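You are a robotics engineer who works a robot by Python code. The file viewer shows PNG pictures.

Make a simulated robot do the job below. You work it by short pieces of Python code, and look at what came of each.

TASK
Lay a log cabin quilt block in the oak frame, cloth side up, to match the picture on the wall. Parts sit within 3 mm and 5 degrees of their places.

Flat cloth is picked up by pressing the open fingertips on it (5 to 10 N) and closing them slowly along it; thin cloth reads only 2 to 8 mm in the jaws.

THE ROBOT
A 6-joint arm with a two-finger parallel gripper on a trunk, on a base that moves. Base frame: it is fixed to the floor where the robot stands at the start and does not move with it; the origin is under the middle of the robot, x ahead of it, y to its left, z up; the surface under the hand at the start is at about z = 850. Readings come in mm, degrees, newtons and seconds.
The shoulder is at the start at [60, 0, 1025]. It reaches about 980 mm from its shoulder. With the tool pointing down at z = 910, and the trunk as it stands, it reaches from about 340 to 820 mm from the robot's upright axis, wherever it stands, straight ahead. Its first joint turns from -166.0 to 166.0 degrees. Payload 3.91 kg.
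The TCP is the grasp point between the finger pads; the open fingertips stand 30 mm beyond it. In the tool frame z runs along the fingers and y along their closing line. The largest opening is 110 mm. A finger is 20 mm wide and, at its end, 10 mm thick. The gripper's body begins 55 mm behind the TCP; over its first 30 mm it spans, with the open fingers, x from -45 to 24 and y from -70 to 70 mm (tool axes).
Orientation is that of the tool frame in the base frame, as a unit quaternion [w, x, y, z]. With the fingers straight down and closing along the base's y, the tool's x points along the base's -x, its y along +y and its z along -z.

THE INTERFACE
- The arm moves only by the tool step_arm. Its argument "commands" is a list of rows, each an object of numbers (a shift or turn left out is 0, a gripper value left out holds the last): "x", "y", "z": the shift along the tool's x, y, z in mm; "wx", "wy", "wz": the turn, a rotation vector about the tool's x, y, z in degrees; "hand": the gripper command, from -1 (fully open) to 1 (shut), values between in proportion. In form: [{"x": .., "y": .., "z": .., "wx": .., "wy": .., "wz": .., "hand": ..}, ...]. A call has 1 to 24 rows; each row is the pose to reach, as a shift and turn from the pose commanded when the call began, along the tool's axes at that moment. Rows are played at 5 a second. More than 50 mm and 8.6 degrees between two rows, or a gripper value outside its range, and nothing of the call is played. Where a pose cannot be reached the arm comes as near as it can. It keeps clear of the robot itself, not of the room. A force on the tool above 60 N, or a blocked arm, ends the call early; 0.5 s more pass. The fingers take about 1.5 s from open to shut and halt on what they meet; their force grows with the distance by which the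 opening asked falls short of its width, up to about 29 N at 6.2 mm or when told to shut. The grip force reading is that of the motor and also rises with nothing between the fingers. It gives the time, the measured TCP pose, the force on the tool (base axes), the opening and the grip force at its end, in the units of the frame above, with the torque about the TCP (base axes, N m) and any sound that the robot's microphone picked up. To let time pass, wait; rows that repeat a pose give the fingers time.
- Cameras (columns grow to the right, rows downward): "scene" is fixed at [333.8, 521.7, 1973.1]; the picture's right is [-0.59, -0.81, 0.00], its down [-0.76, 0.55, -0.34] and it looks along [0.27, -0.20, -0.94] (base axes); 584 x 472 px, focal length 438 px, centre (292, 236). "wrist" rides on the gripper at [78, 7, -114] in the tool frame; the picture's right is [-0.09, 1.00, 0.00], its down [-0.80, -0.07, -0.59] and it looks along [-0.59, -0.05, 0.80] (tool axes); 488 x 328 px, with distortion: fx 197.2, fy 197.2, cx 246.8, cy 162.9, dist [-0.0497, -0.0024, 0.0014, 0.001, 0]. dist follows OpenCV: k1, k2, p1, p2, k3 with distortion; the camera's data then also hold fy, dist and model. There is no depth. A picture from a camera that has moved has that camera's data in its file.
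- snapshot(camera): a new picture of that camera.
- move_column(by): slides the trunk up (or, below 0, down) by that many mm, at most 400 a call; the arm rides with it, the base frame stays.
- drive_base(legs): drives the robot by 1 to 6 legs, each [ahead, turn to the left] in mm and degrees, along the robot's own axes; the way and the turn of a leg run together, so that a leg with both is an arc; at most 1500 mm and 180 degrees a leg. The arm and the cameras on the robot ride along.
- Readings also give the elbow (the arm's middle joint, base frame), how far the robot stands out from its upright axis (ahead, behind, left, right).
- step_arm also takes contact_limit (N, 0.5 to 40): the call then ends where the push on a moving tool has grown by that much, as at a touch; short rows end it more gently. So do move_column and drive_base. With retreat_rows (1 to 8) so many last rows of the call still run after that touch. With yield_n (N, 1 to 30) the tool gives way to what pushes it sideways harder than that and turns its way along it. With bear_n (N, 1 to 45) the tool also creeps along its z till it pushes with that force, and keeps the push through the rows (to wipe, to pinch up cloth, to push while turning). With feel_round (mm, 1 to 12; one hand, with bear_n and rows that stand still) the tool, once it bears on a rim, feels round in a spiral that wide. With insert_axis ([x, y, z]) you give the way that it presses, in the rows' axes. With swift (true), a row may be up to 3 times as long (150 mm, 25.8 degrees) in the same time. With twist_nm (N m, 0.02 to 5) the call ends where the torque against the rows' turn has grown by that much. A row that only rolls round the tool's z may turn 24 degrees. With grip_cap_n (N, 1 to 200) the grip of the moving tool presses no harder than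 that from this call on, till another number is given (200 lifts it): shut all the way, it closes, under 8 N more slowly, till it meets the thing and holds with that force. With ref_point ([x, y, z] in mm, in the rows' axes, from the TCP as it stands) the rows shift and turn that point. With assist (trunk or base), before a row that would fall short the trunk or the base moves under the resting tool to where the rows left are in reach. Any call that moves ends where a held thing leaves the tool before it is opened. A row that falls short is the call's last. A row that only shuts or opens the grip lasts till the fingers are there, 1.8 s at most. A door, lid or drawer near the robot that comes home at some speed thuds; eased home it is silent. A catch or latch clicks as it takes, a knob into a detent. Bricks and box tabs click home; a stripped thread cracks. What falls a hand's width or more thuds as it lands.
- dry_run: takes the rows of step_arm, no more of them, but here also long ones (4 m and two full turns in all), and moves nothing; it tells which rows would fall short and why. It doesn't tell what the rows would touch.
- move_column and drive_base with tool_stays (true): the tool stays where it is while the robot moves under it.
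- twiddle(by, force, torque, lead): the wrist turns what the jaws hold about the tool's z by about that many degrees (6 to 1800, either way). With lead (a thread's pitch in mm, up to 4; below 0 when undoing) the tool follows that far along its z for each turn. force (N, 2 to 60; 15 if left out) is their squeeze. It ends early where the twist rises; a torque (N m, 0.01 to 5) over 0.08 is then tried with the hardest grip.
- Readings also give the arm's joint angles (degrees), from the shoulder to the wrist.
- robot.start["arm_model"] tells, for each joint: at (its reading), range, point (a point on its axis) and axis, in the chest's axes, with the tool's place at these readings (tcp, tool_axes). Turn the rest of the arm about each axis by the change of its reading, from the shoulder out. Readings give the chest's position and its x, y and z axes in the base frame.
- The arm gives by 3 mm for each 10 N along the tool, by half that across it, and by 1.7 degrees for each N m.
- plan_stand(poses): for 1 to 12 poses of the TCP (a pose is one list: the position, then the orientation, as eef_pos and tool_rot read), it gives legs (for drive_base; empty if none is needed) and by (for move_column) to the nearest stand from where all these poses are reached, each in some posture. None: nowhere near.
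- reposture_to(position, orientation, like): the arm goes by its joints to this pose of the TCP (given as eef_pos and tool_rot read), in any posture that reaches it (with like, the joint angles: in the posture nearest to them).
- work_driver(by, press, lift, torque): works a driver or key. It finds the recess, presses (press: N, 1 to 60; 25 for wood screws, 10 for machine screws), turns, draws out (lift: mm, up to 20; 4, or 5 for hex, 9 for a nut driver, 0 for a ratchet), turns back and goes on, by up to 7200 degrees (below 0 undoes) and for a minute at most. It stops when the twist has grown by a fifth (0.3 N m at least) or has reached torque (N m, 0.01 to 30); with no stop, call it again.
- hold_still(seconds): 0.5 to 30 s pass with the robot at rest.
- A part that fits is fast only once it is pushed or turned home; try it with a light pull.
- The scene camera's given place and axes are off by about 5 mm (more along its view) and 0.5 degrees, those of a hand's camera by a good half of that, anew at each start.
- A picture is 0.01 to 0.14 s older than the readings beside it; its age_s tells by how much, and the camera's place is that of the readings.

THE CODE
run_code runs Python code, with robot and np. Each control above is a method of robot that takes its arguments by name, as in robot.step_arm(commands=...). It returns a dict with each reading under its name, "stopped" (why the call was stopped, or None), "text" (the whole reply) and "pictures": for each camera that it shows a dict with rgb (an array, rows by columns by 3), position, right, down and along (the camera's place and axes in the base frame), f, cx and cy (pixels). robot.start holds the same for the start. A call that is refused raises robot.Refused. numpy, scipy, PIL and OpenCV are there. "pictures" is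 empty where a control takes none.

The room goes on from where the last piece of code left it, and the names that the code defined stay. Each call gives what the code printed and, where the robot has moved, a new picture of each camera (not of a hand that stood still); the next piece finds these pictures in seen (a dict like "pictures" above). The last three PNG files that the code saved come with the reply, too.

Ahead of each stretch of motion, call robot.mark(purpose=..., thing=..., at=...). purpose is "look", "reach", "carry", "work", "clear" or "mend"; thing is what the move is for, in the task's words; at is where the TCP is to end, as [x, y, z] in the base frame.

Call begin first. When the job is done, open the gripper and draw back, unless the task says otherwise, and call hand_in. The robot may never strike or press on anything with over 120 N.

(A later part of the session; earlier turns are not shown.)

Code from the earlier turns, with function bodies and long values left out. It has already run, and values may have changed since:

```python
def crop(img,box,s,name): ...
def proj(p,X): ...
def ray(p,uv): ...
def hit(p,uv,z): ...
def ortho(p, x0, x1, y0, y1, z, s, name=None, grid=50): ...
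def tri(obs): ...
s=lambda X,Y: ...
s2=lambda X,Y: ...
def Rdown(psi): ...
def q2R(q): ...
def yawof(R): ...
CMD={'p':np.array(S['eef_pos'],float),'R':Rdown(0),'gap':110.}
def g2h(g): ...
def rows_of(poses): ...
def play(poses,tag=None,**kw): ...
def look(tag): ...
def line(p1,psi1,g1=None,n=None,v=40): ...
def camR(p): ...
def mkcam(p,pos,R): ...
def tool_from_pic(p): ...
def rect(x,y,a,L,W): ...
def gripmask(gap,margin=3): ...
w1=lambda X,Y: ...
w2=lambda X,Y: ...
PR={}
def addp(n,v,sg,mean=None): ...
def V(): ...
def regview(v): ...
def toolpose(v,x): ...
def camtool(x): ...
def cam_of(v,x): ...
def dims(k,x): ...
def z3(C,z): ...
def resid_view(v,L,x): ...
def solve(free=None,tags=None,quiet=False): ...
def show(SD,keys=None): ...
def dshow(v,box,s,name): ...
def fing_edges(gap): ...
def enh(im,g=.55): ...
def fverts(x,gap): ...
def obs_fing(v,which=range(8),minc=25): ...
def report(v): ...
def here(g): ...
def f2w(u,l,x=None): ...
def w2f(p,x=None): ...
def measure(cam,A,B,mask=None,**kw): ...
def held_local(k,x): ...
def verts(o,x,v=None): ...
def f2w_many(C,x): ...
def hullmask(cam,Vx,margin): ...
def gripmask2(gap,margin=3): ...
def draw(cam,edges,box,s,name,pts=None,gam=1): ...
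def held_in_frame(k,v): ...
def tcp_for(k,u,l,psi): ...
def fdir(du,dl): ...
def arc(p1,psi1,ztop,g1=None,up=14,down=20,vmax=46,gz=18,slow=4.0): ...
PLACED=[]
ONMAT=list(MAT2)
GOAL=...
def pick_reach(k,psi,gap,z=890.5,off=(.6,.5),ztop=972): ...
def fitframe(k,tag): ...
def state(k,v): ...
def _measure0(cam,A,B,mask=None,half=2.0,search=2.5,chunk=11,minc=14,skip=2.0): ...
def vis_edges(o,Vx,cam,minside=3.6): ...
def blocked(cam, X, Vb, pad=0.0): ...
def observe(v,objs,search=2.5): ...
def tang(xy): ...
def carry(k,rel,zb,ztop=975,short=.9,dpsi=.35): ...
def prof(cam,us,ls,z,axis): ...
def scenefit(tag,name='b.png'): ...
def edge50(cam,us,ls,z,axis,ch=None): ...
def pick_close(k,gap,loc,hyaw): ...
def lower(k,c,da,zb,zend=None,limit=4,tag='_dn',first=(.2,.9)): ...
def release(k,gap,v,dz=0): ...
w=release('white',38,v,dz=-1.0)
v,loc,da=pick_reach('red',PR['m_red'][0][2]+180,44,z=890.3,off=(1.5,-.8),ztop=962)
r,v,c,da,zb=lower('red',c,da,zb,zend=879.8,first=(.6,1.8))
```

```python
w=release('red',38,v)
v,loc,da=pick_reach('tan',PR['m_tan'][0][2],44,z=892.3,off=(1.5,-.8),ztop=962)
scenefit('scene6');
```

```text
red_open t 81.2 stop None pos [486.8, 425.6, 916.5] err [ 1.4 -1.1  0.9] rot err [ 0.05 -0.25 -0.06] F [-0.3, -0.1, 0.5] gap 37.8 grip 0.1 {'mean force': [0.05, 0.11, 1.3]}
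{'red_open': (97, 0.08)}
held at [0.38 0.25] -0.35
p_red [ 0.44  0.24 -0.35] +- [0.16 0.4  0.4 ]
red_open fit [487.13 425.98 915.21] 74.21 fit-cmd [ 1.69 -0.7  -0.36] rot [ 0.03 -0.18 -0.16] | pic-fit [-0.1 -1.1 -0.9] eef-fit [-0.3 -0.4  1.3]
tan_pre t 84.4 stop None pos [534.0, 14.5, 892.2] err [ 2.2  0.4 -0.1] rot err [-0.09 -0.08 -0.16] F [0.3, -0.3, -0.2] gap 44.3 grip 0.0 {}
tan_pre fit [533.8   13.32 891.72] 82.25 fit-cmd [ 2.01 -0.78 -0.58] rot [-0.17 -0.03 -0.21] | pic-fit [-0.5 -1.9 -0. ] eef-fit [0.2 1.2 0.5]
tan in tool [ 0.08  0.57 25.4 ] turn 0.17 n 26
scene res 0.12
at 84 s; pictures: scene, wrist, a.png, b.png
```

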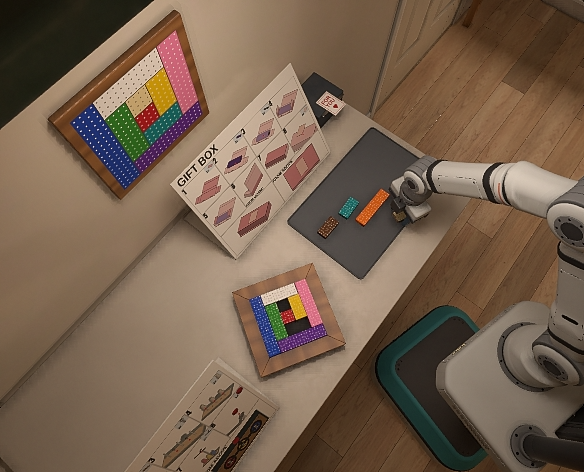

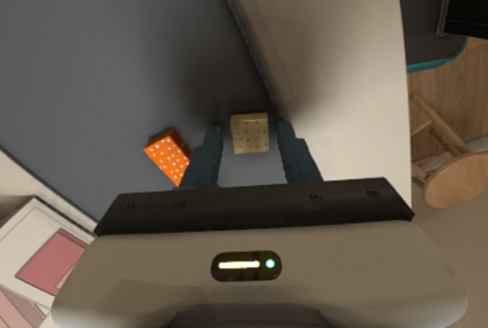

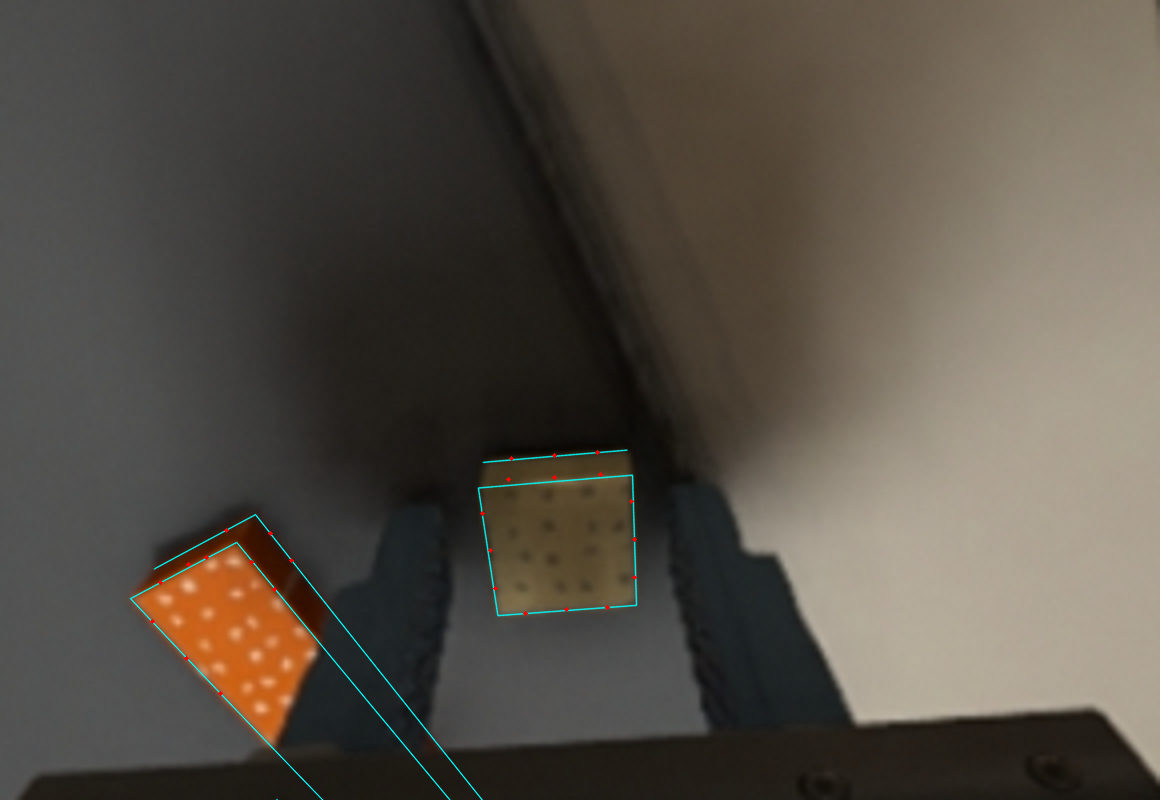

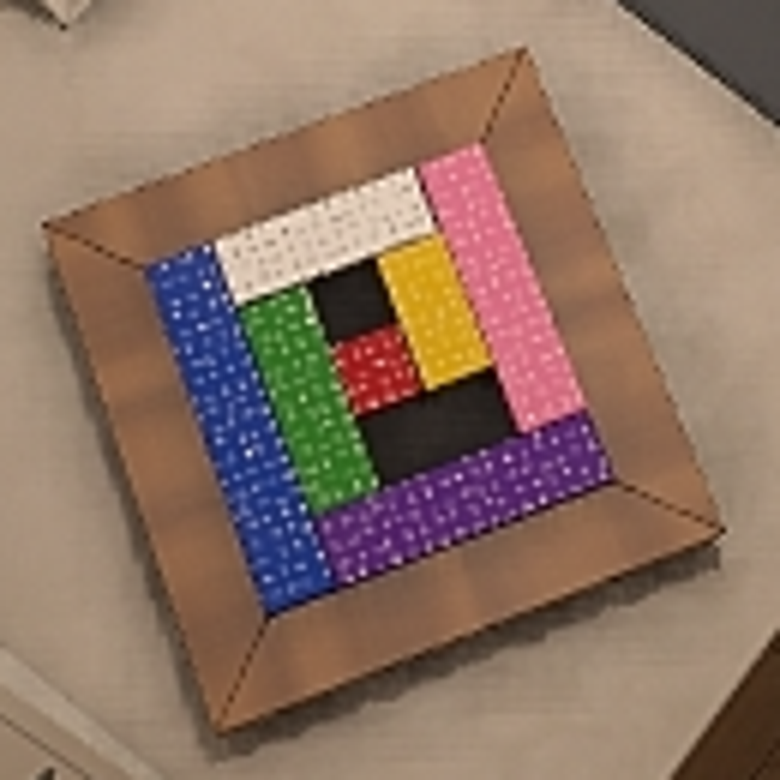

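```python
r=pick_close('tan',22,loc,0); assert 26<r['finger_gap']<30
OFFF=np.array([1.55,-0.7,0.3]); GOAL['tan']=(30.3,-.2,0)
v,c,da,zb=carry('tan',90,895.0,ztop=962,dpsi=0,short=.3)
dshow(v,(160,40,340,190),7,'a.png')
```

```text
tan_close t 85.7 stop None pos [534.3, 14.4, 892.6] err [2.5 0.3 0.3] rot err [-0.09 -0.08 -0.16] F [0.4, 0.7, 0.4] gap 28.4 grip 28.2 {'mean force': [0.14, 0.09, -0.21]}
{'tan_close': (20, 0.1)}
h_tan [-5.300e-01  0.000e+00  2.553e+01 -5.000e-02 -5.000e-02  1.000e-02] +- [0.13 0.2  0.12 0.37 0.25 0.25]
tan_h t 89.0 stop None pos [515.4, 418.6, 933.4] err [ 0.7 -0.1  0.8] rot err [-0.07  0.09  0.18] F [0.0, -0.5, 0.4] gap 28.4 grip 28.3 {}
tan_h fit [515.08 417.75 933.61] 74.71 fit-cmd [ 0.36 -0.94  1.  ] rot [-0.09  0.15  0.16] | pic-fit [ 0.3 -0.8 -0.1] eef-fit [ 0.3  0.8 -0.2]
h_tan [-3.600e-01  0.000e+00  2.553e+01 -5.000e-02 -1.400e-01  1.000e-02] +- [0.13 0.2  0.12 0.38 0.24 0.25]
p_blue [-5.000e-02  6.055e+01  6.000e-02] +- [0.04 0.02 0.02]
p_green [-0.68 30.28 -0.68] +- [0.05 0.02 0.06]
p_purple [-60.49 -14.27 -89.91] +- [0.02 0.05 0.04]
p_pink [ 1.477e+01 -5.992e+01 -4.000e-02] +- [0.04 0.02 0.03]
p_yellow [ 15.01 -30.22  -0.16] +- [0.04 0.04 0.13]
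p_white [ 60.25   0.59 -90.25] +- [0.05 0.4  0.12]
p_red [ 0.42  0.24 -0.35] +- [0.13 0.4  0.4 ]
tan at [29.38 -1.14] goal (30.3, -0.2, 0) turn off 0.21 bottom z [895.7 895.7 895.7 895.7] res 0.09 89
at 89 s; pictures: scene, wrist, a.png
```

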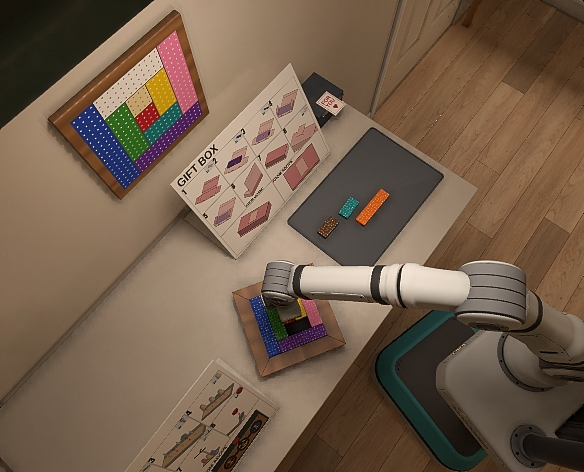

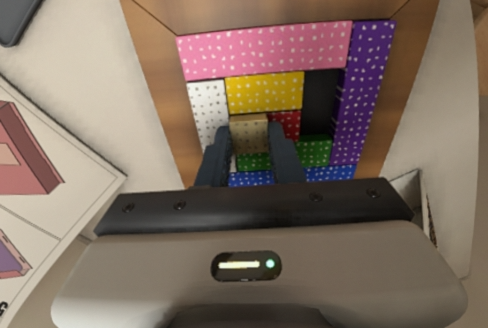

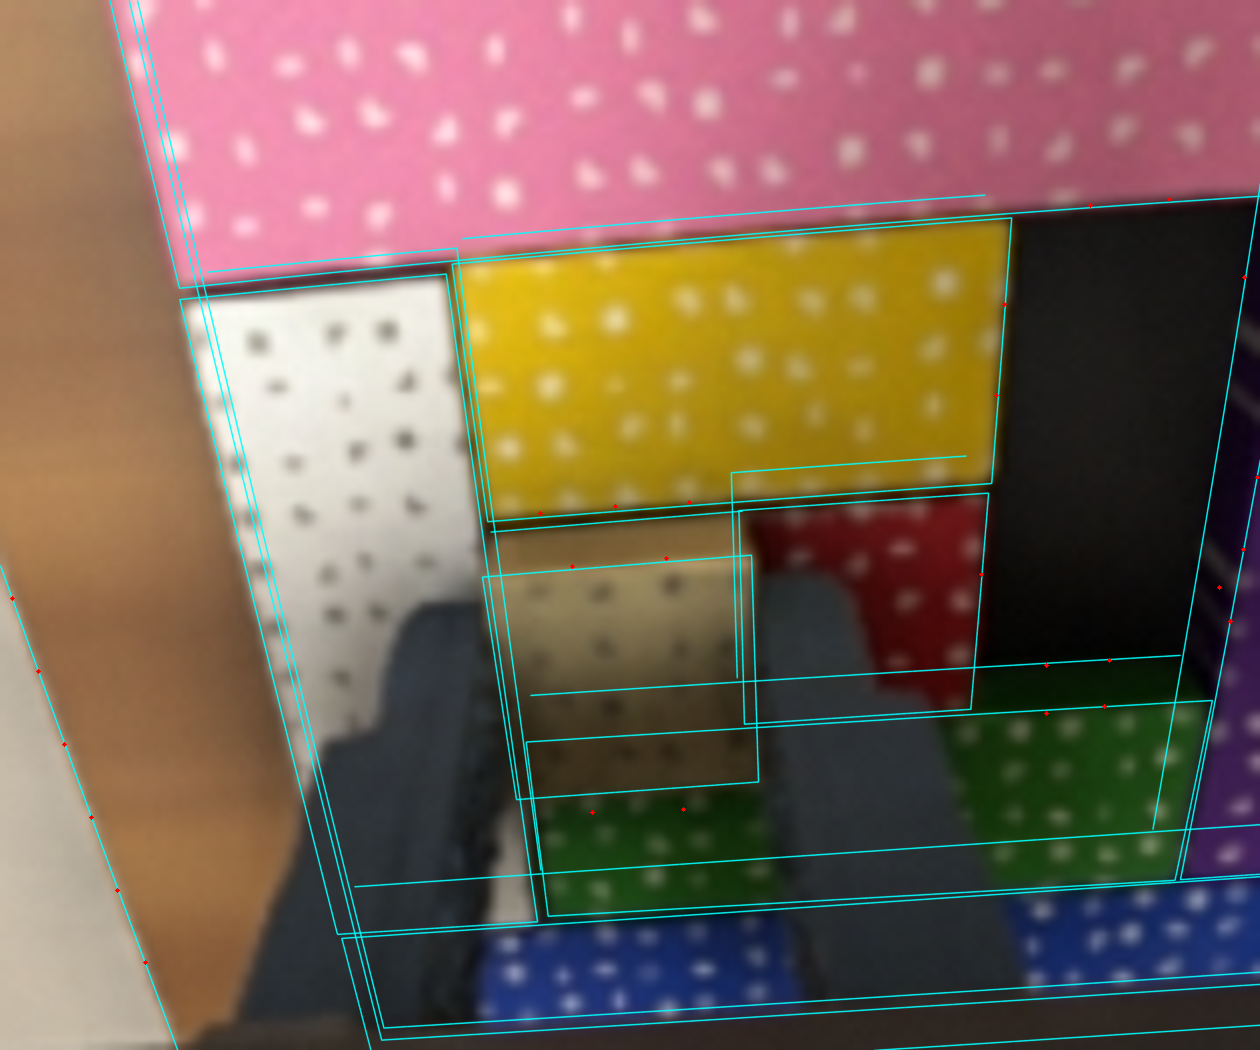

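```python
def insert(k,c,da,zb,trim=(0,0),tag='_dn',clear=.5):
    x=V(); pz=x['Fz'][0]-x['Fd'][0]+x['h'][0]; tip=held_local(k,x)[4:,2].mean()-30
    d=fdir(GOAL[k][0]-c[0]+trim[0],GOAL[k][1]-c[1]+trim[1]); p0=CMD['p'].copy(); psi=yawof(CMD['R'])-da; z0=zb.mean(); H=z0+tip-pz-clear; zs=[.5]
    while zs[-1]<H-1e-6: zs.append(min(H,zs[-1]+(1.1 if z0-zs[-1]>pz-1.5 else 1.6)))
    po=[(p0+d+[0,0,-z],psi,None) for z in zs]
    robot.mark(purpose='carry',thing=k+' piece',at=[float(q) for q in po[-1][0]])
    r=play(po,k+tag,contact_limit=3); print('rows',len(po),'H',H); res=fitframe(k,k+tag); print('tips over neighbours',res[3].mean()+tip-pz)
    if r['stopped']:
        CMD['p'][2]=min(p0[2],max(CMD['p'][2],p0[2]-(z0-res[3].mean())-.3)); print('cmd z now',CMD['p'][2])
    return (r,)+res
r,v,c,da,zb=insert('tan',c,da*.5,zb,trim=(-.05,-.15))
draw(cam_of(v,V()),[],(160,40,340,190),7,'a.png',gam=.7)
```

```text
tan_dn t 91.6 stop stopped in row 10: the force on the tool changed by as much as was asked; the commanded pose now lies on the row's line, as far along as the tool got pos [517.2, 419.4, 925.1] err [1.4 0.2 3.4] rot err [-0.14  0.18  0.29] F [0.3, 0.0, 0.0] gap 28.4 grip 28.1 {}
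rows 10 H 10.921898513928113
tan_dn fit [516.9  418.9  923.54] 74.69 fit-cmd [ 1.13 -0.32  1.84] rot [-0.13  0.16  0.25] | pic-fit [ 0.4 -0.6 -0.7] eef-fit [0.3 0.5 1.6]
h_tan [-3.200e-01  0.000e+00  2.553e+01 -3.000e-02 -1.500e-01  1.000e-02] +- [0.11 0.2  0.12 0.37 0.24 0.25]
p_blue [-5.000e-02  6.055e+01  6.000e-02] +- [0.04 0.02 0.02]
p_green [-0.68 30.28 -0.67] +- [0.05 0.02 0.06]
p_purple [-60.49 -14.24 -89.92] +- [0.02 0.04 0.03]
p_pink [ 1.477e+01 -5.992e+01 -3.000e-02] +- [0.04 0.02 0.03]
p_yellow [ 15.02 -30.22  -0.15] +- [0.04 0.04 0.13]
p_white [ 60.26   0.59 -90.2 ] +- [0.05 0.4  0.12]
p_red [ 0.43  0.24 -0.35] +- [0.11 0.4  0.4 ]
tan at [30.83  0.38] goal (30.3, -0.2, 0) turn off 0.18 bottom z [885.6 885.6 885.6 885.6] res 0.05 70
tips over neighbours 1.3421168741186875
cmd z now 922.2369759360664
at 92 s; pictures: scene, wrist, a.png
```

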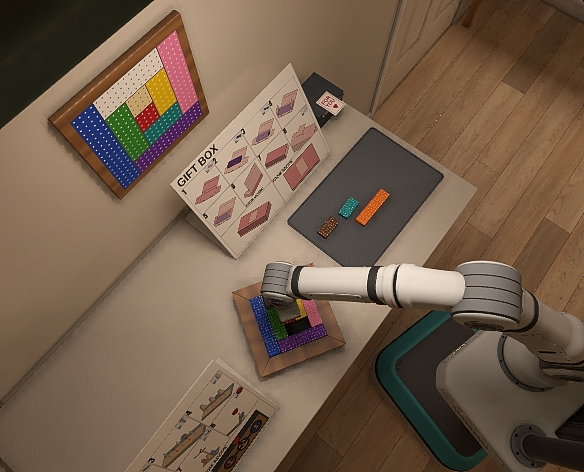

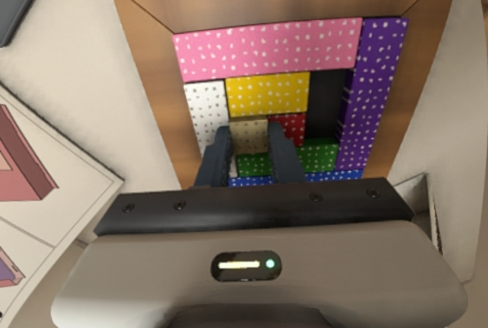

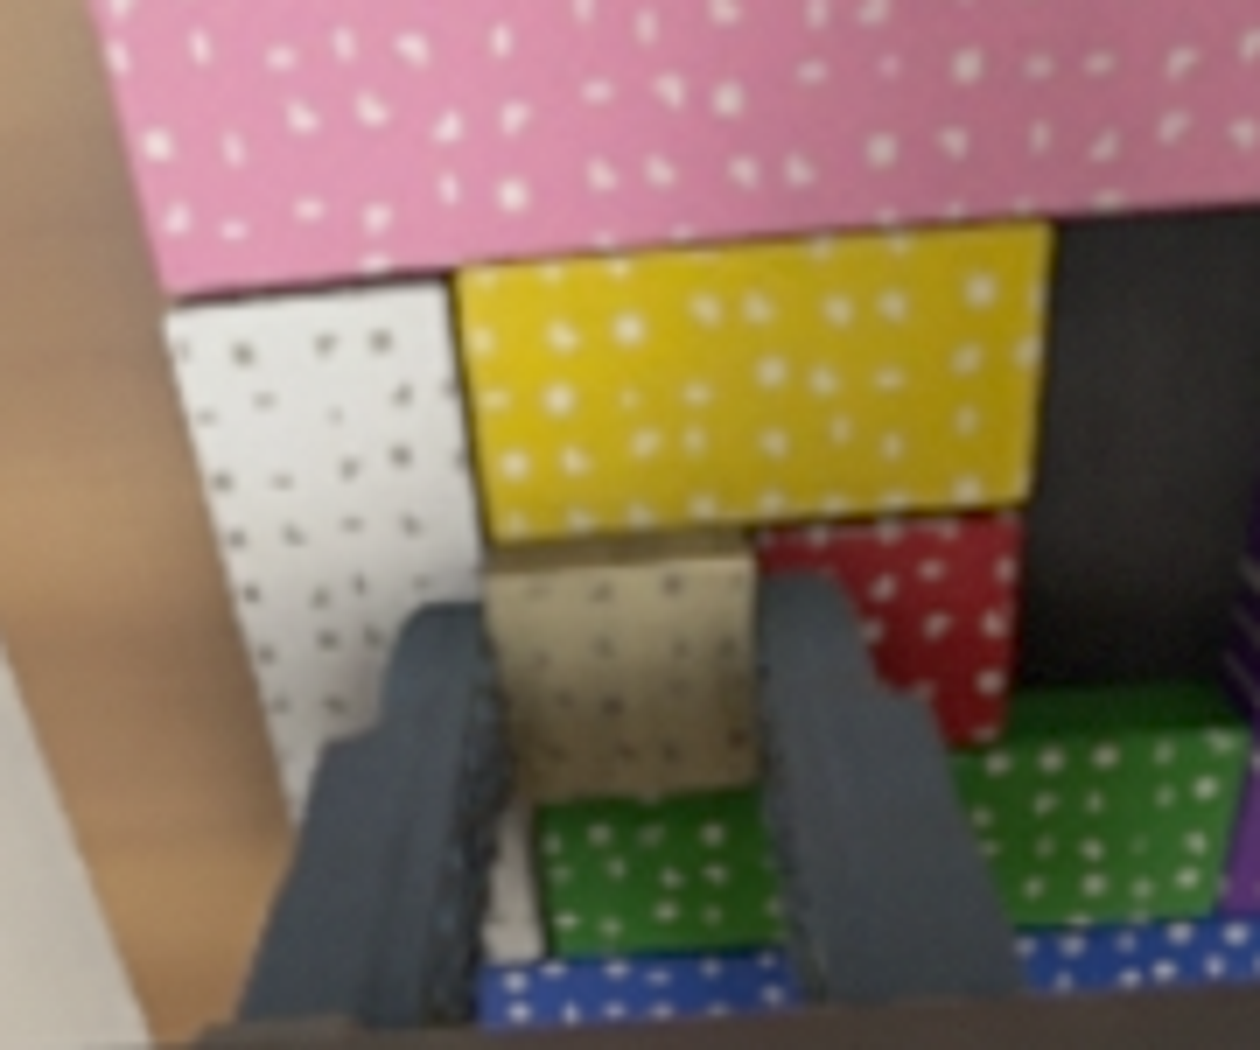

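```python
CMD['p'][2]=923.2
w=release('tan',34,v,dz=.7)
dshow(w,(160,40,340,190),7,'b.png')
draw(cam_of(w,V()),[],(160,40,340,190),7,'a.png',gam=.7)
```

```text
tan_open t 92.2 stop None pos [517.6, 419.0, 925.8] err [ 1.8 -0.2  1.9] rot err [-0.14  0.18  0.29] F [-0.4, -0.1, 0.1] gap 33.2 grip 0.0 {}
{'tan_open': (71, 0.05)}
held at [30.83  0.38] 0.18
p_tan [30.83  0.38  0.18] +- [0.4 0.4 0.4]
tan_open fit [517.1  418.96 924.29] 74.67 fit-cmd [ 1.33 -0.26  0.39] rot [-0.12  0.17  0.23] | pic-fit [ 0.6 -0.8  0.3] eef-fit [0.5 0.  1.5]
at 92 s; pictures: scene, wrist, b.png, a.png
```

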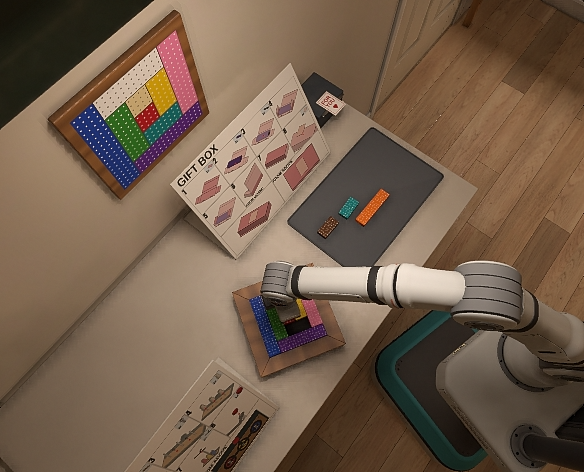

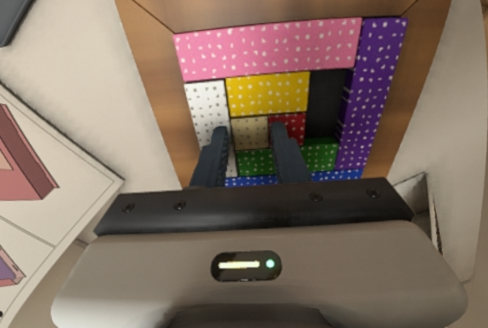

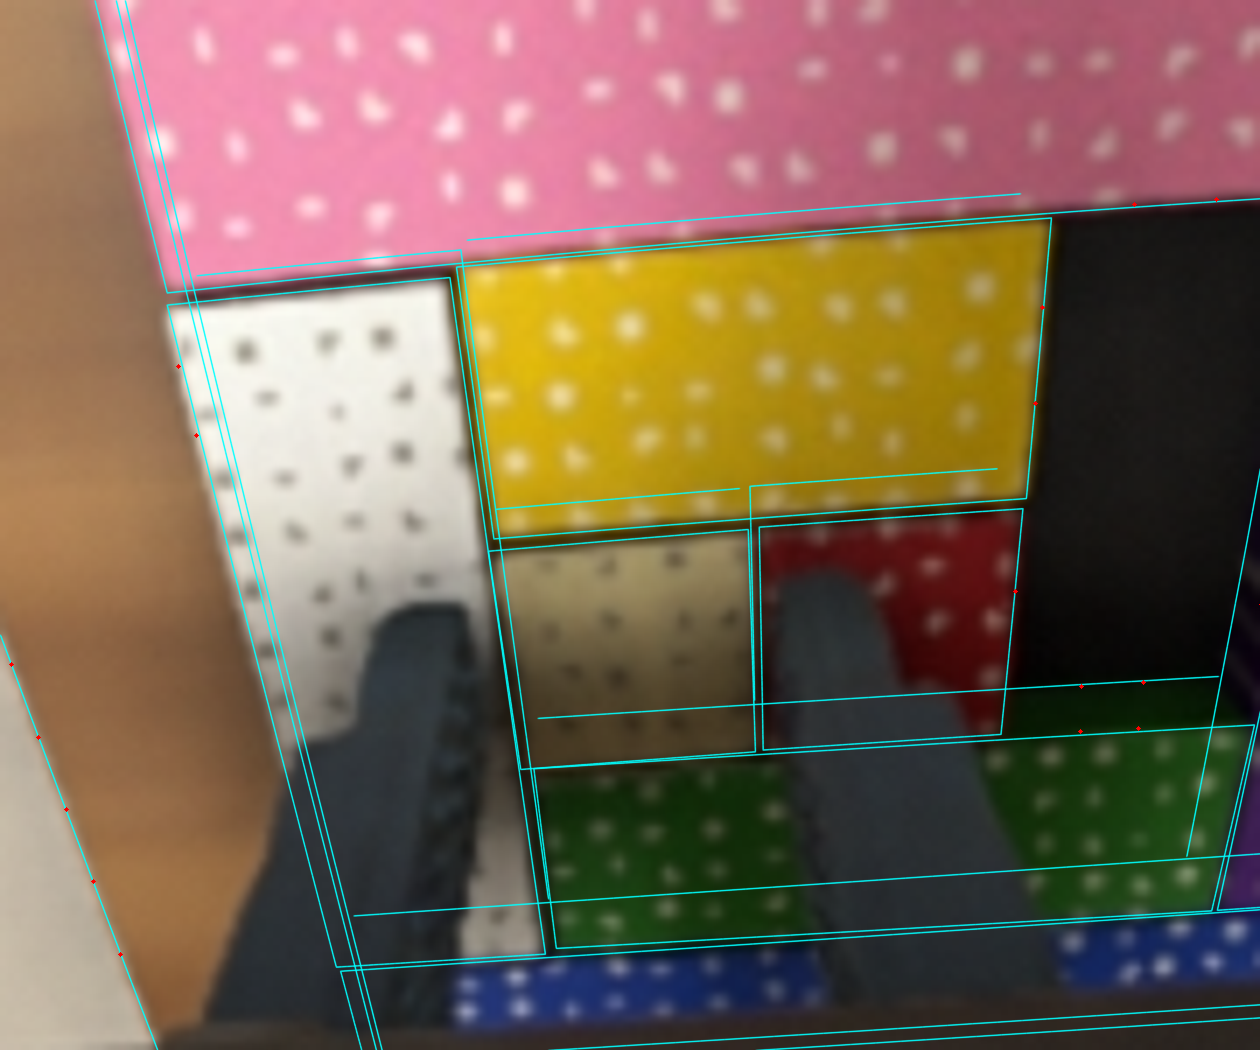

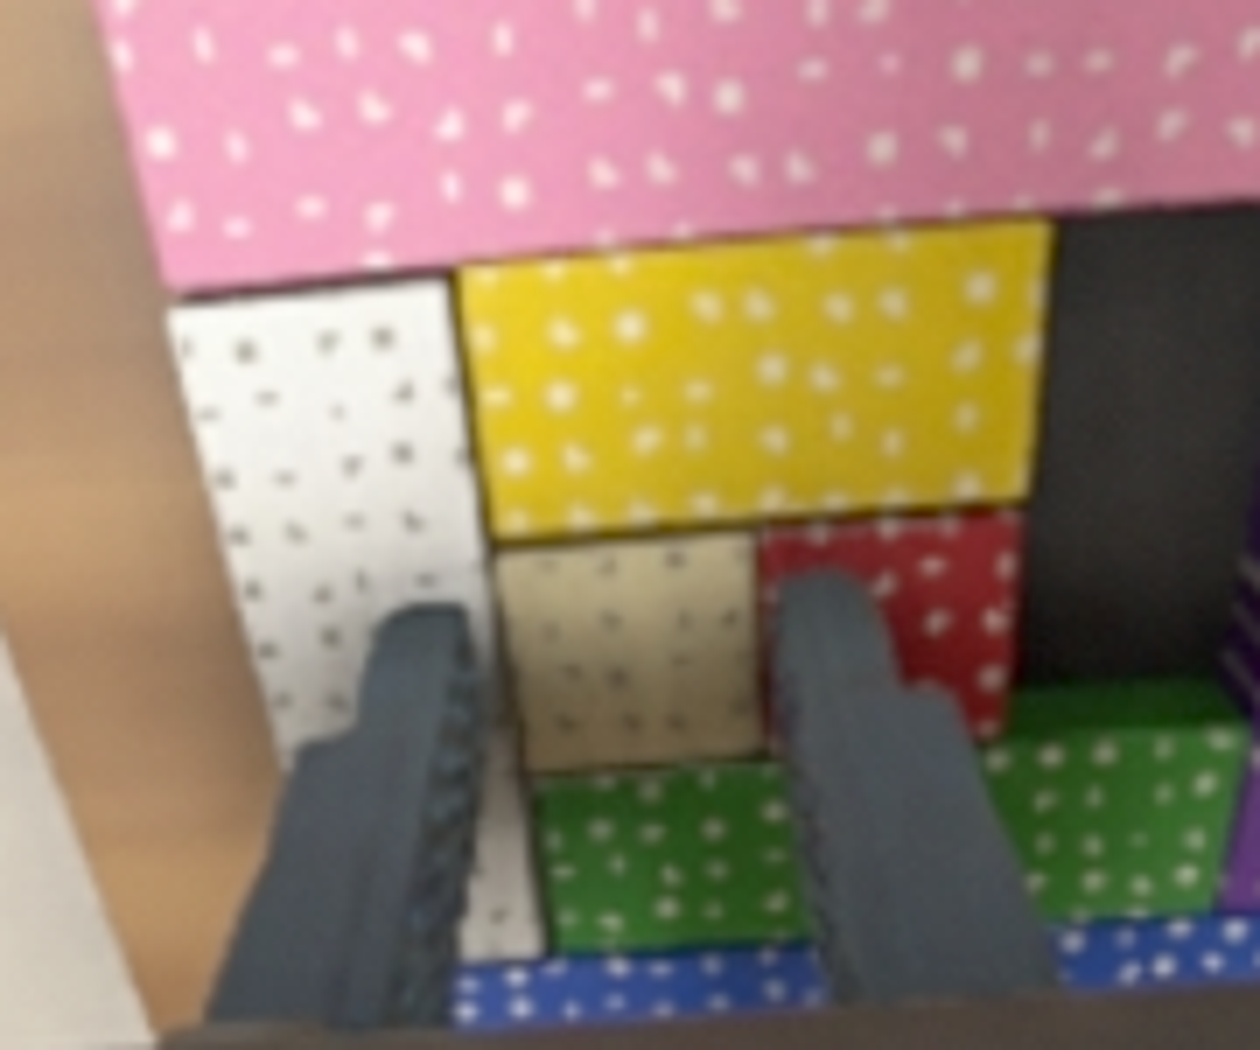

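```python
v,loc,da=pick_reach('teal',PR['m_teal'][0][2]+180,42,z=892.6,off=(1.7,-.8),ztop=964)
scenefit('scene7');
```

```text
teal_pre t 95.1 stop None pos [635.9, 114.5, 894.1] err [4.2 1.3 1.5] rot err [ 0.04  0.25 -0.05] F [0.4, 0.4, 0.0] gap 42.4 grip 0.0 {}
teal_pre fit [634.53 114.07 894.31] 108.13 fit-cmd [2.79 0.88 1.71] rot [0.01 0.3  0.09] | pic-fit [-0.2 -2.2 -0.4] eef-fit [ 1.4  0.4 -0.2]
teal in tool [ 1.34  1.42 28.  ] turn -0.04 n 59
scene res 0.12
at 95 s; pictures: scene, wrist, a.png, b.png
```

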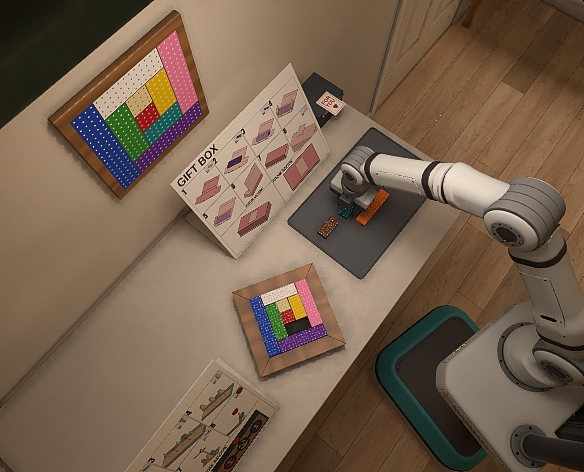

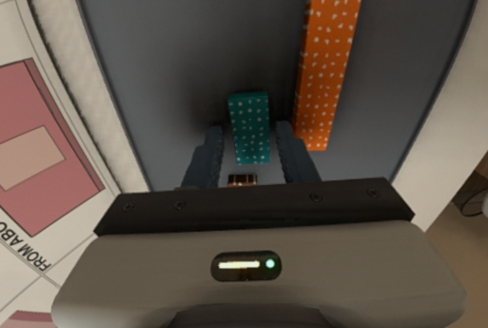

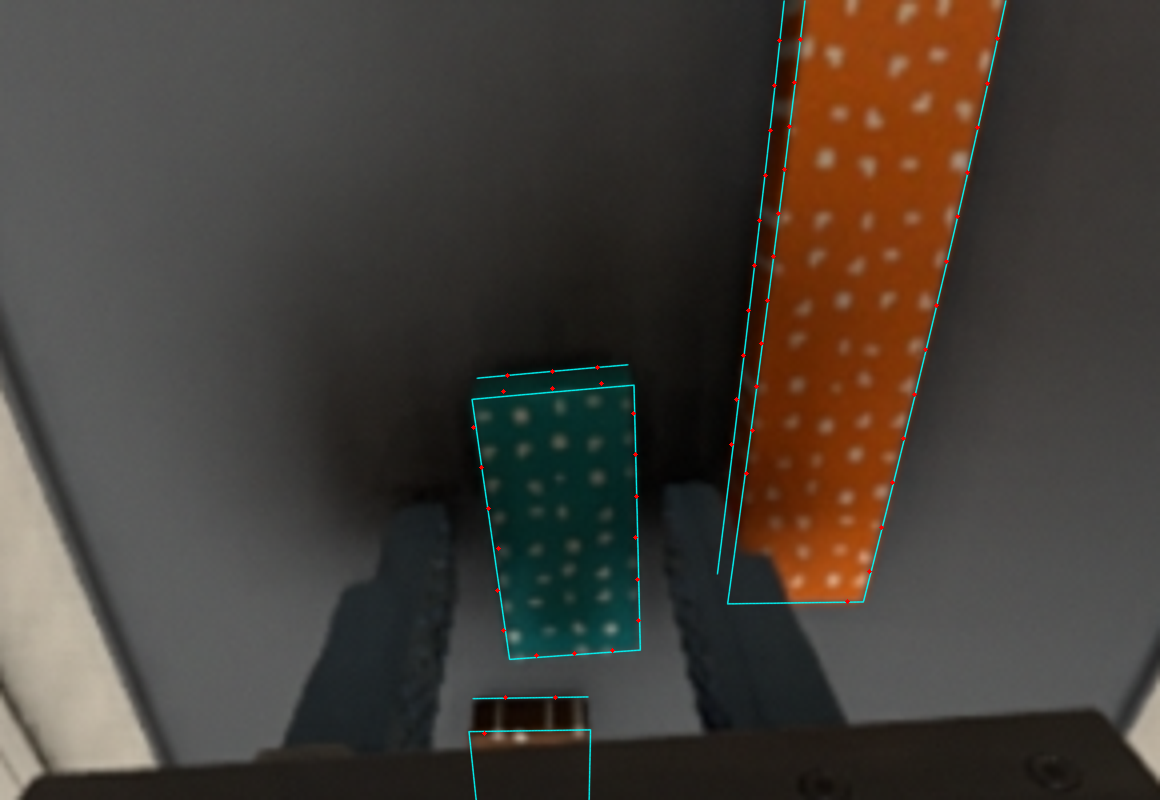

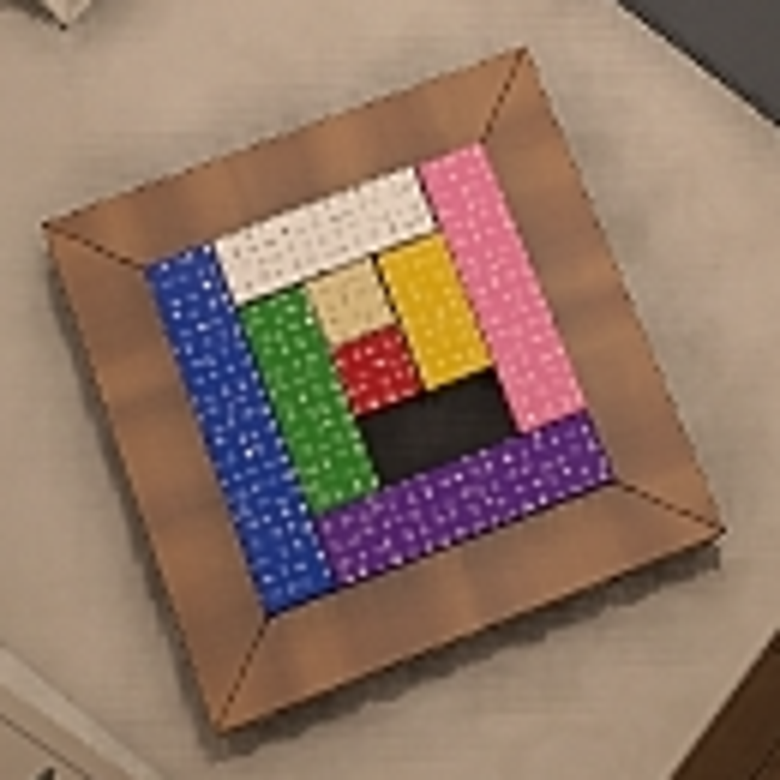

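```python
p=CMD['p']+CMD['R']@np.array([0,.8,1.7]); k='teal'
r=play([(p,CMD['R'],None),(p,CMD['R'],22)],'teal_close'); v=look('teal_close'); regview(v); ONMAT.remove('m_teal')
assert 26<r['finger_gap']<30
for se in(3,2.5): observe(v,ONMAT,se); solve(['v_teal_close'],['teal_close'],quiet=True)
pp,R=report(v); loc=R.T@(np.r_[PR['m_teal'][0][:2],PR['zt'][0]]-pp); print(loc)
addp('h_teal',[loc[0],0,loc[2]+.15,0,0,0],[.6,.2,.2,.4,.25,.25])
for se in(3,2.5): observe(v,ONMAT+['h_teal'],se); SD=solve(['v_teal_close','h_teal'],['teal_close'],quiet=se==3)
show(SD,['h_teal'])
OFFF=np.array([1.45,-0.5,0.5]); GOAL['teal']=(-30.25,-14.75,-90)
v,c,da,zb=carry('teal',90,895.0,ztop=962,dpsi=-.1,short=.3)
dshow(v,(150,20,330,190),6.5,'a.png')
```

```text
teal_close t 96.4 stop None pos [633.7, 114.6, 893.5] err [2.7 1.7 2.6] rot err [-0.14  0.39 -0.05] F [0.0, 0.5, 1.2] gap 28.4 grip 28.7 {}
teal_close fit [634.57 113.2  892.99] 108.11 fit-cmd [3.6  0.26 2.09] rot [-0.15  0.32  0.08] | pic-fit [-0.2 -0.3 -0.1] eef-fit [-0.9  1.4  0.5]
[ 0.42455631  1.1698563  26.67897482]
{'teal_close': (51, 0.1)}
h_teal [ 1.340e+00 -1.000e-02  2.684e+01 -1.200e-01  2.000e-02  3.000e-02] +- [0.17 0.15 0.19 0.33 0.24 0.25]
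teal_h t 99.5 stop None pos [454.4, 421.1, 934.9] err [ 1.3 -1.3  1.2] rot err [0.23 0.46 0.19] F [0.2, -0.1, -0.1] gap 28.4 grip 28.6 {}
teal_h fit [454.22 422.49 934.33] 74.63 fit-cmd [1.14 0.05 0.6 ] rot [0.04 0.42 0.18] | pic-fit [ 0.6 -2.  -0.8] eef-fit [ 0.2 -1.4  0.6]
h_teal [ 1.3  -0.05 26.83 -0.23 -0.    0.04] +- [0.11 0.12 0.18 0.29 0.21 0.25]
p_blue [-5.000e-02  6.055e+01  6.000e-02] +- [0.04 0.02 0.02]
p_green [-0.68 30.28 -0.67] +- [0.05 0.02 0.06]
p_purple [-60.49 -14.21 -89.91] +- [0.02 0.04 0.03]
p_pink [ 1.478e+01 -5.994e+01 -2.000e-02] +- [0.04 0.02 0.03]
p_yellow [ 15.02 -30.22  -0.15] +- [0.04 0.04 0.13]
p_white [ 60.3    0.59 -90.13] +- [0.04 0.4  0.11]
p_red [ 0.41  0.25 -0.35] +- [0.1 0.4 0.4]
p_tan [30.83  0.38  0.18] +- [0.4 0.4 0.4]
teal at [-30.68 -14.45] goal (-30.25, -14.75, -90) turn off 0.31 bottom z [895.3 895.2 895.  895.1] res 0.16 78
at 99 s; pictures: scene, wrist, a.png
```

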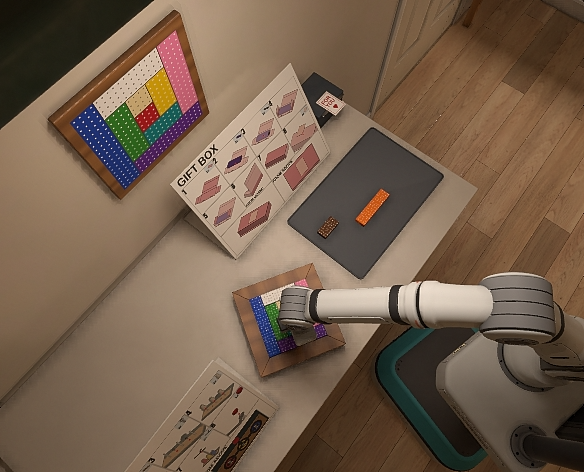

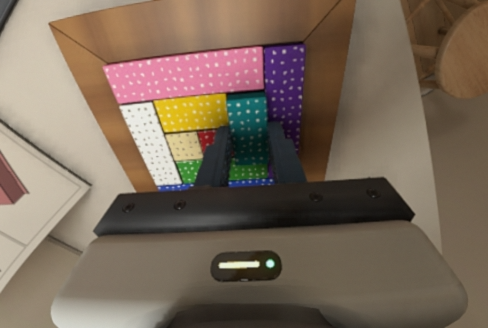

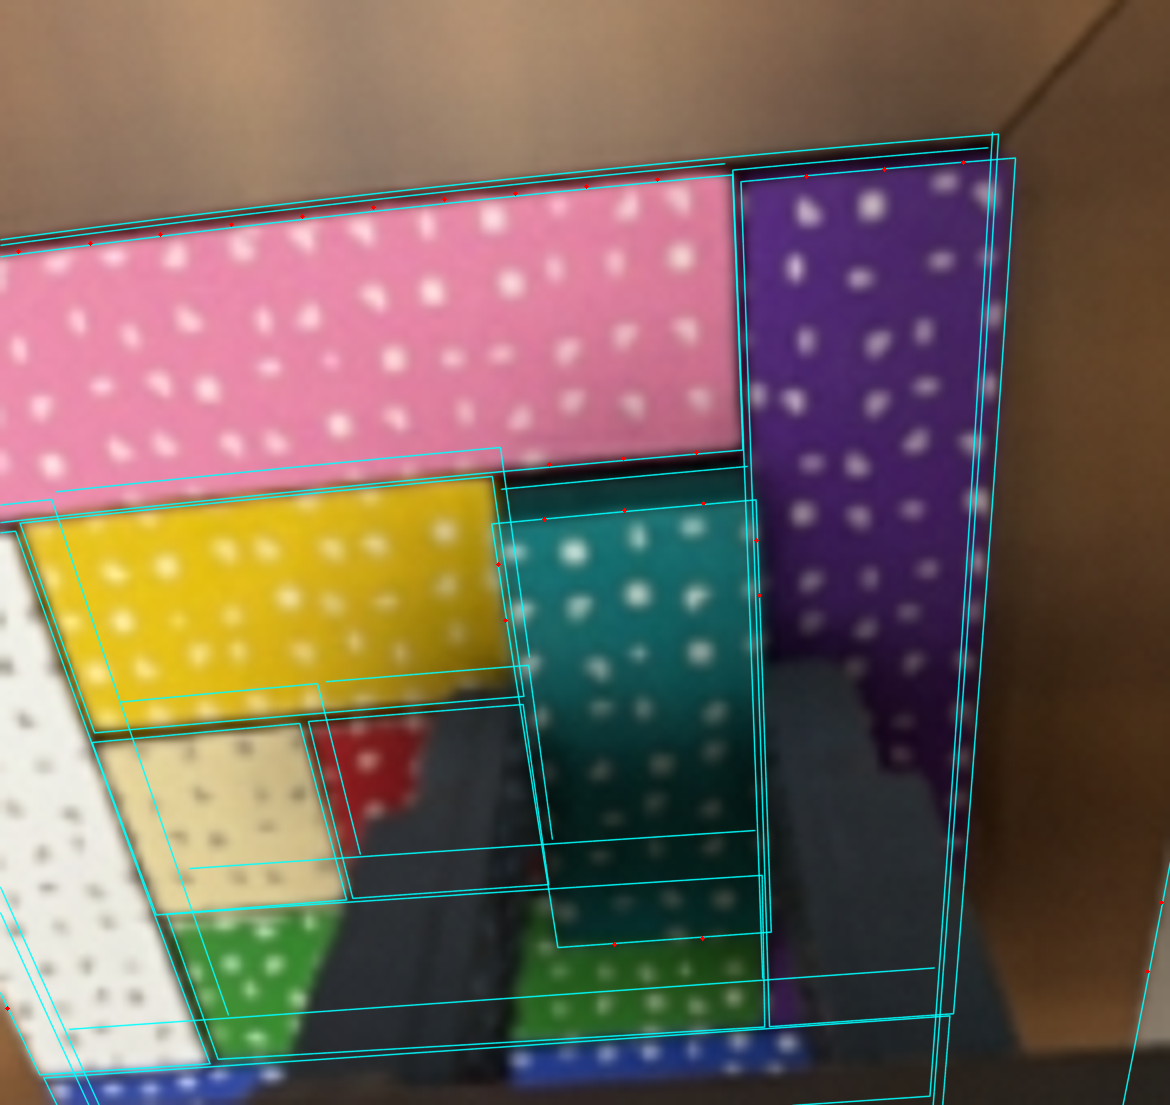

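```python
r,v,c,da,zb=insert('teal',c,da*.7,zb,trim=(-.1,-.25),clear=1.7)
draw(cam_of(v,V()),[],(150,20,330,190),6.5,'a.png',gam=.7)
```

```text
teal_dn t 101.3 stop stopped in row 7: the force on the tool changed by as much as was asked; the commanded pose now lies on the row's line, as far along as the tool got pos [454.8, 421.5, 931.8] err [ 1.5 -0.3  8.5] rot err [0.07 0.48 0.41] F [-0.4, -0.5, -0.2] gap 28.4 grip 28.5 {}
rows 9 H 10.44331663504845
teal_dn fit [455.1  421.37 930.46] 74.64 fit-cmd [ 1.85 -0.45  7.17] rot [-0.    0.39  0.41] | pic-fit [ 1.  -1.4  0.2] eef-fit [-0.3  0.1  1.3]
h_teal [ 1.3  -0.05 26.83 -0.24 -0.    0.04] +- [0.1  0.12 0.18 0.29 0.21 0.25]
p_blue [-5.000e-02  6.055e+01  6.000e-02] +- [0.04 0.02 0.02]
p_green [-0.68 30.28 -0.67] +- [0.05 0.02 0.06]
p_purple [-60.49 -14.22 -89.91] +- [0.02 0.04 0.03]
p_pink [ 1.478e+01 -5.995e+01 -1.000e-02] +- [0.04 0.02 0.03]
p_yellow [ 15.02 -30.22  -0.15] +- [0.04 0.04 0.13]
p_white [ 60.33   0.59 -90.08] +- [0.04 0.4  0.11]
p_red [ 0.41  0.25 -0.35] +- [0.1 0.4 0.4]
p_tan [30.83  0.38  0.18] +- [0.4 0.4 0.4]
teal at [-29.5  -15.32] goal (-30.25, -14.75, -90) turn off 0.33 bottom z [891.4 891.3 891.1 891.2] res 0.15 70
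tips over neighbours 8.26808925588307
cmd z now 929.5553310808065
at 101 s; pictures: scene, wrist, a.png
```

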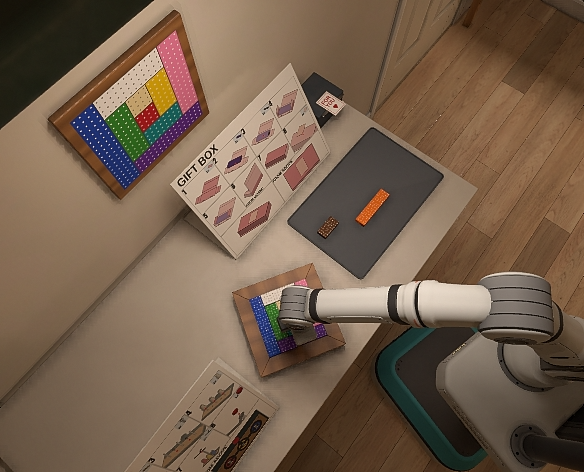

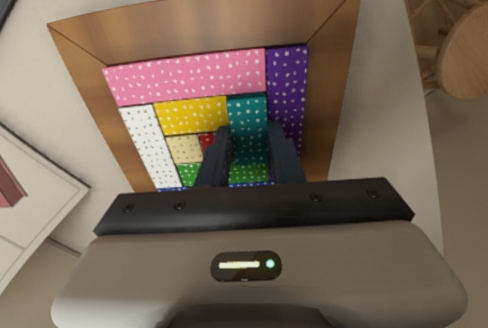

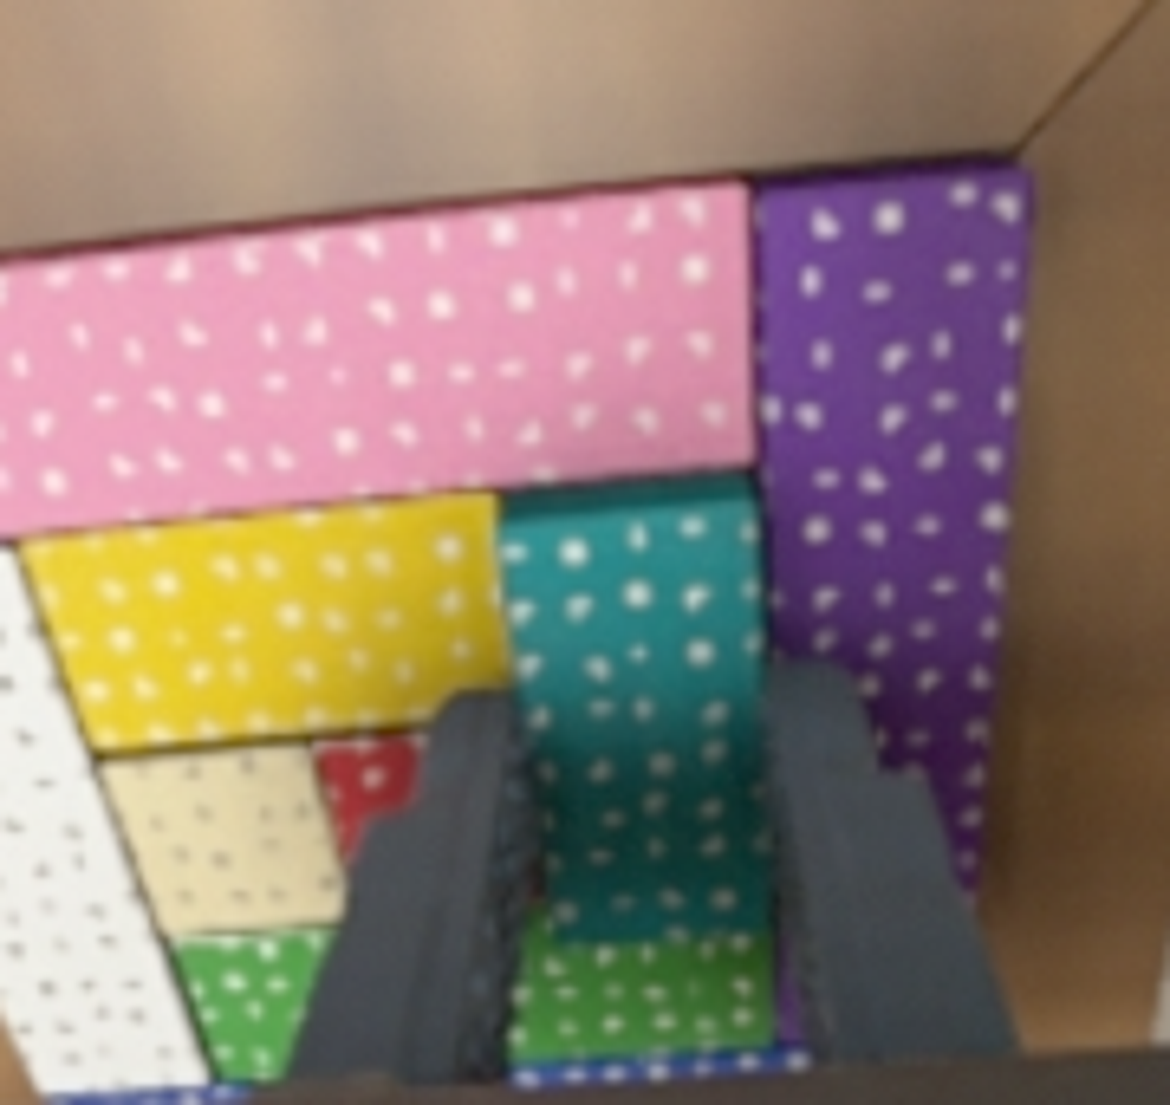

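```python
CMD['p'][2]=930.0
p=CMD['p']+fdir(-.6,.45)+[0,0,1.3]; psi=yawof(CMD['R'])-.2
robot.mark(purpose='mend',thing='teal piece',at=[float(q) for q in p])
r=play([(p,psi,None),(p,psi,None)],'teal_h2')
v,c,da,zb=fitframe('teal','teal_h2')
draw(cam_of(v,V()),[],(200,70,300,180),9,'a.png',gam=.7)
```

```text
teal_h2 t 102.1 stop None pos [454.4, 422.1, 933.4] err [ 1.6 -0.3  2.1] rot err [-0.16  0.02  0.2 ] F [-0.6, 0.3, 0.5] gap 28.4 grip 28.7 {}
teal_h2 fit [454.12 422.2  932.21] 74.18 fit-cmd [ 1.33 -0.21  0.91] rot [-0.26  0.    0.15] | pic-fit [ 0.6 -0.9  0.2] eef-fit [ 0.3 -0.1  1.2]
h_teal [ 1.33 -0.06 26.82 -0.31  0.05  0.06] +- [0.09 0.11 0.18 0.27 0.2  0.25]
p_blue [-5.000e-02  6.055e+01  6.000e-02] +- [0.04 0.02 0.02]
p_green [-0.68 30.28 -0.67] +- [0.05 0.02 0.06]
p_purple [-60.49 -14.22 -89.91] +- [0.02 0.04 0.03]
p_pink [ 14.78 -59.95   0.  ] +- [0.04 0.01 0.03]
p_yellow [ 15.02 -30.22  -0.15] +- [0.04 0.04 0.13]
p_white [ 60.38   0.6  -90.02] +- [0.04 0.4  0.1 ]
p_red [ 0.41  0.25 -0.35] +- [0.1 0.4 0.4]
p_tan [30.83  0.38  0.18] +- [0.4 0.4 0.4]
teal at [-30.36 -14.91] goal (-30.25, -14.75, -90) turn off -0.05 bottom z [893.1 892.8 892.9 893.2] res 0.15 78
at 102 s; pictures: scene, wrist, a.png
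```

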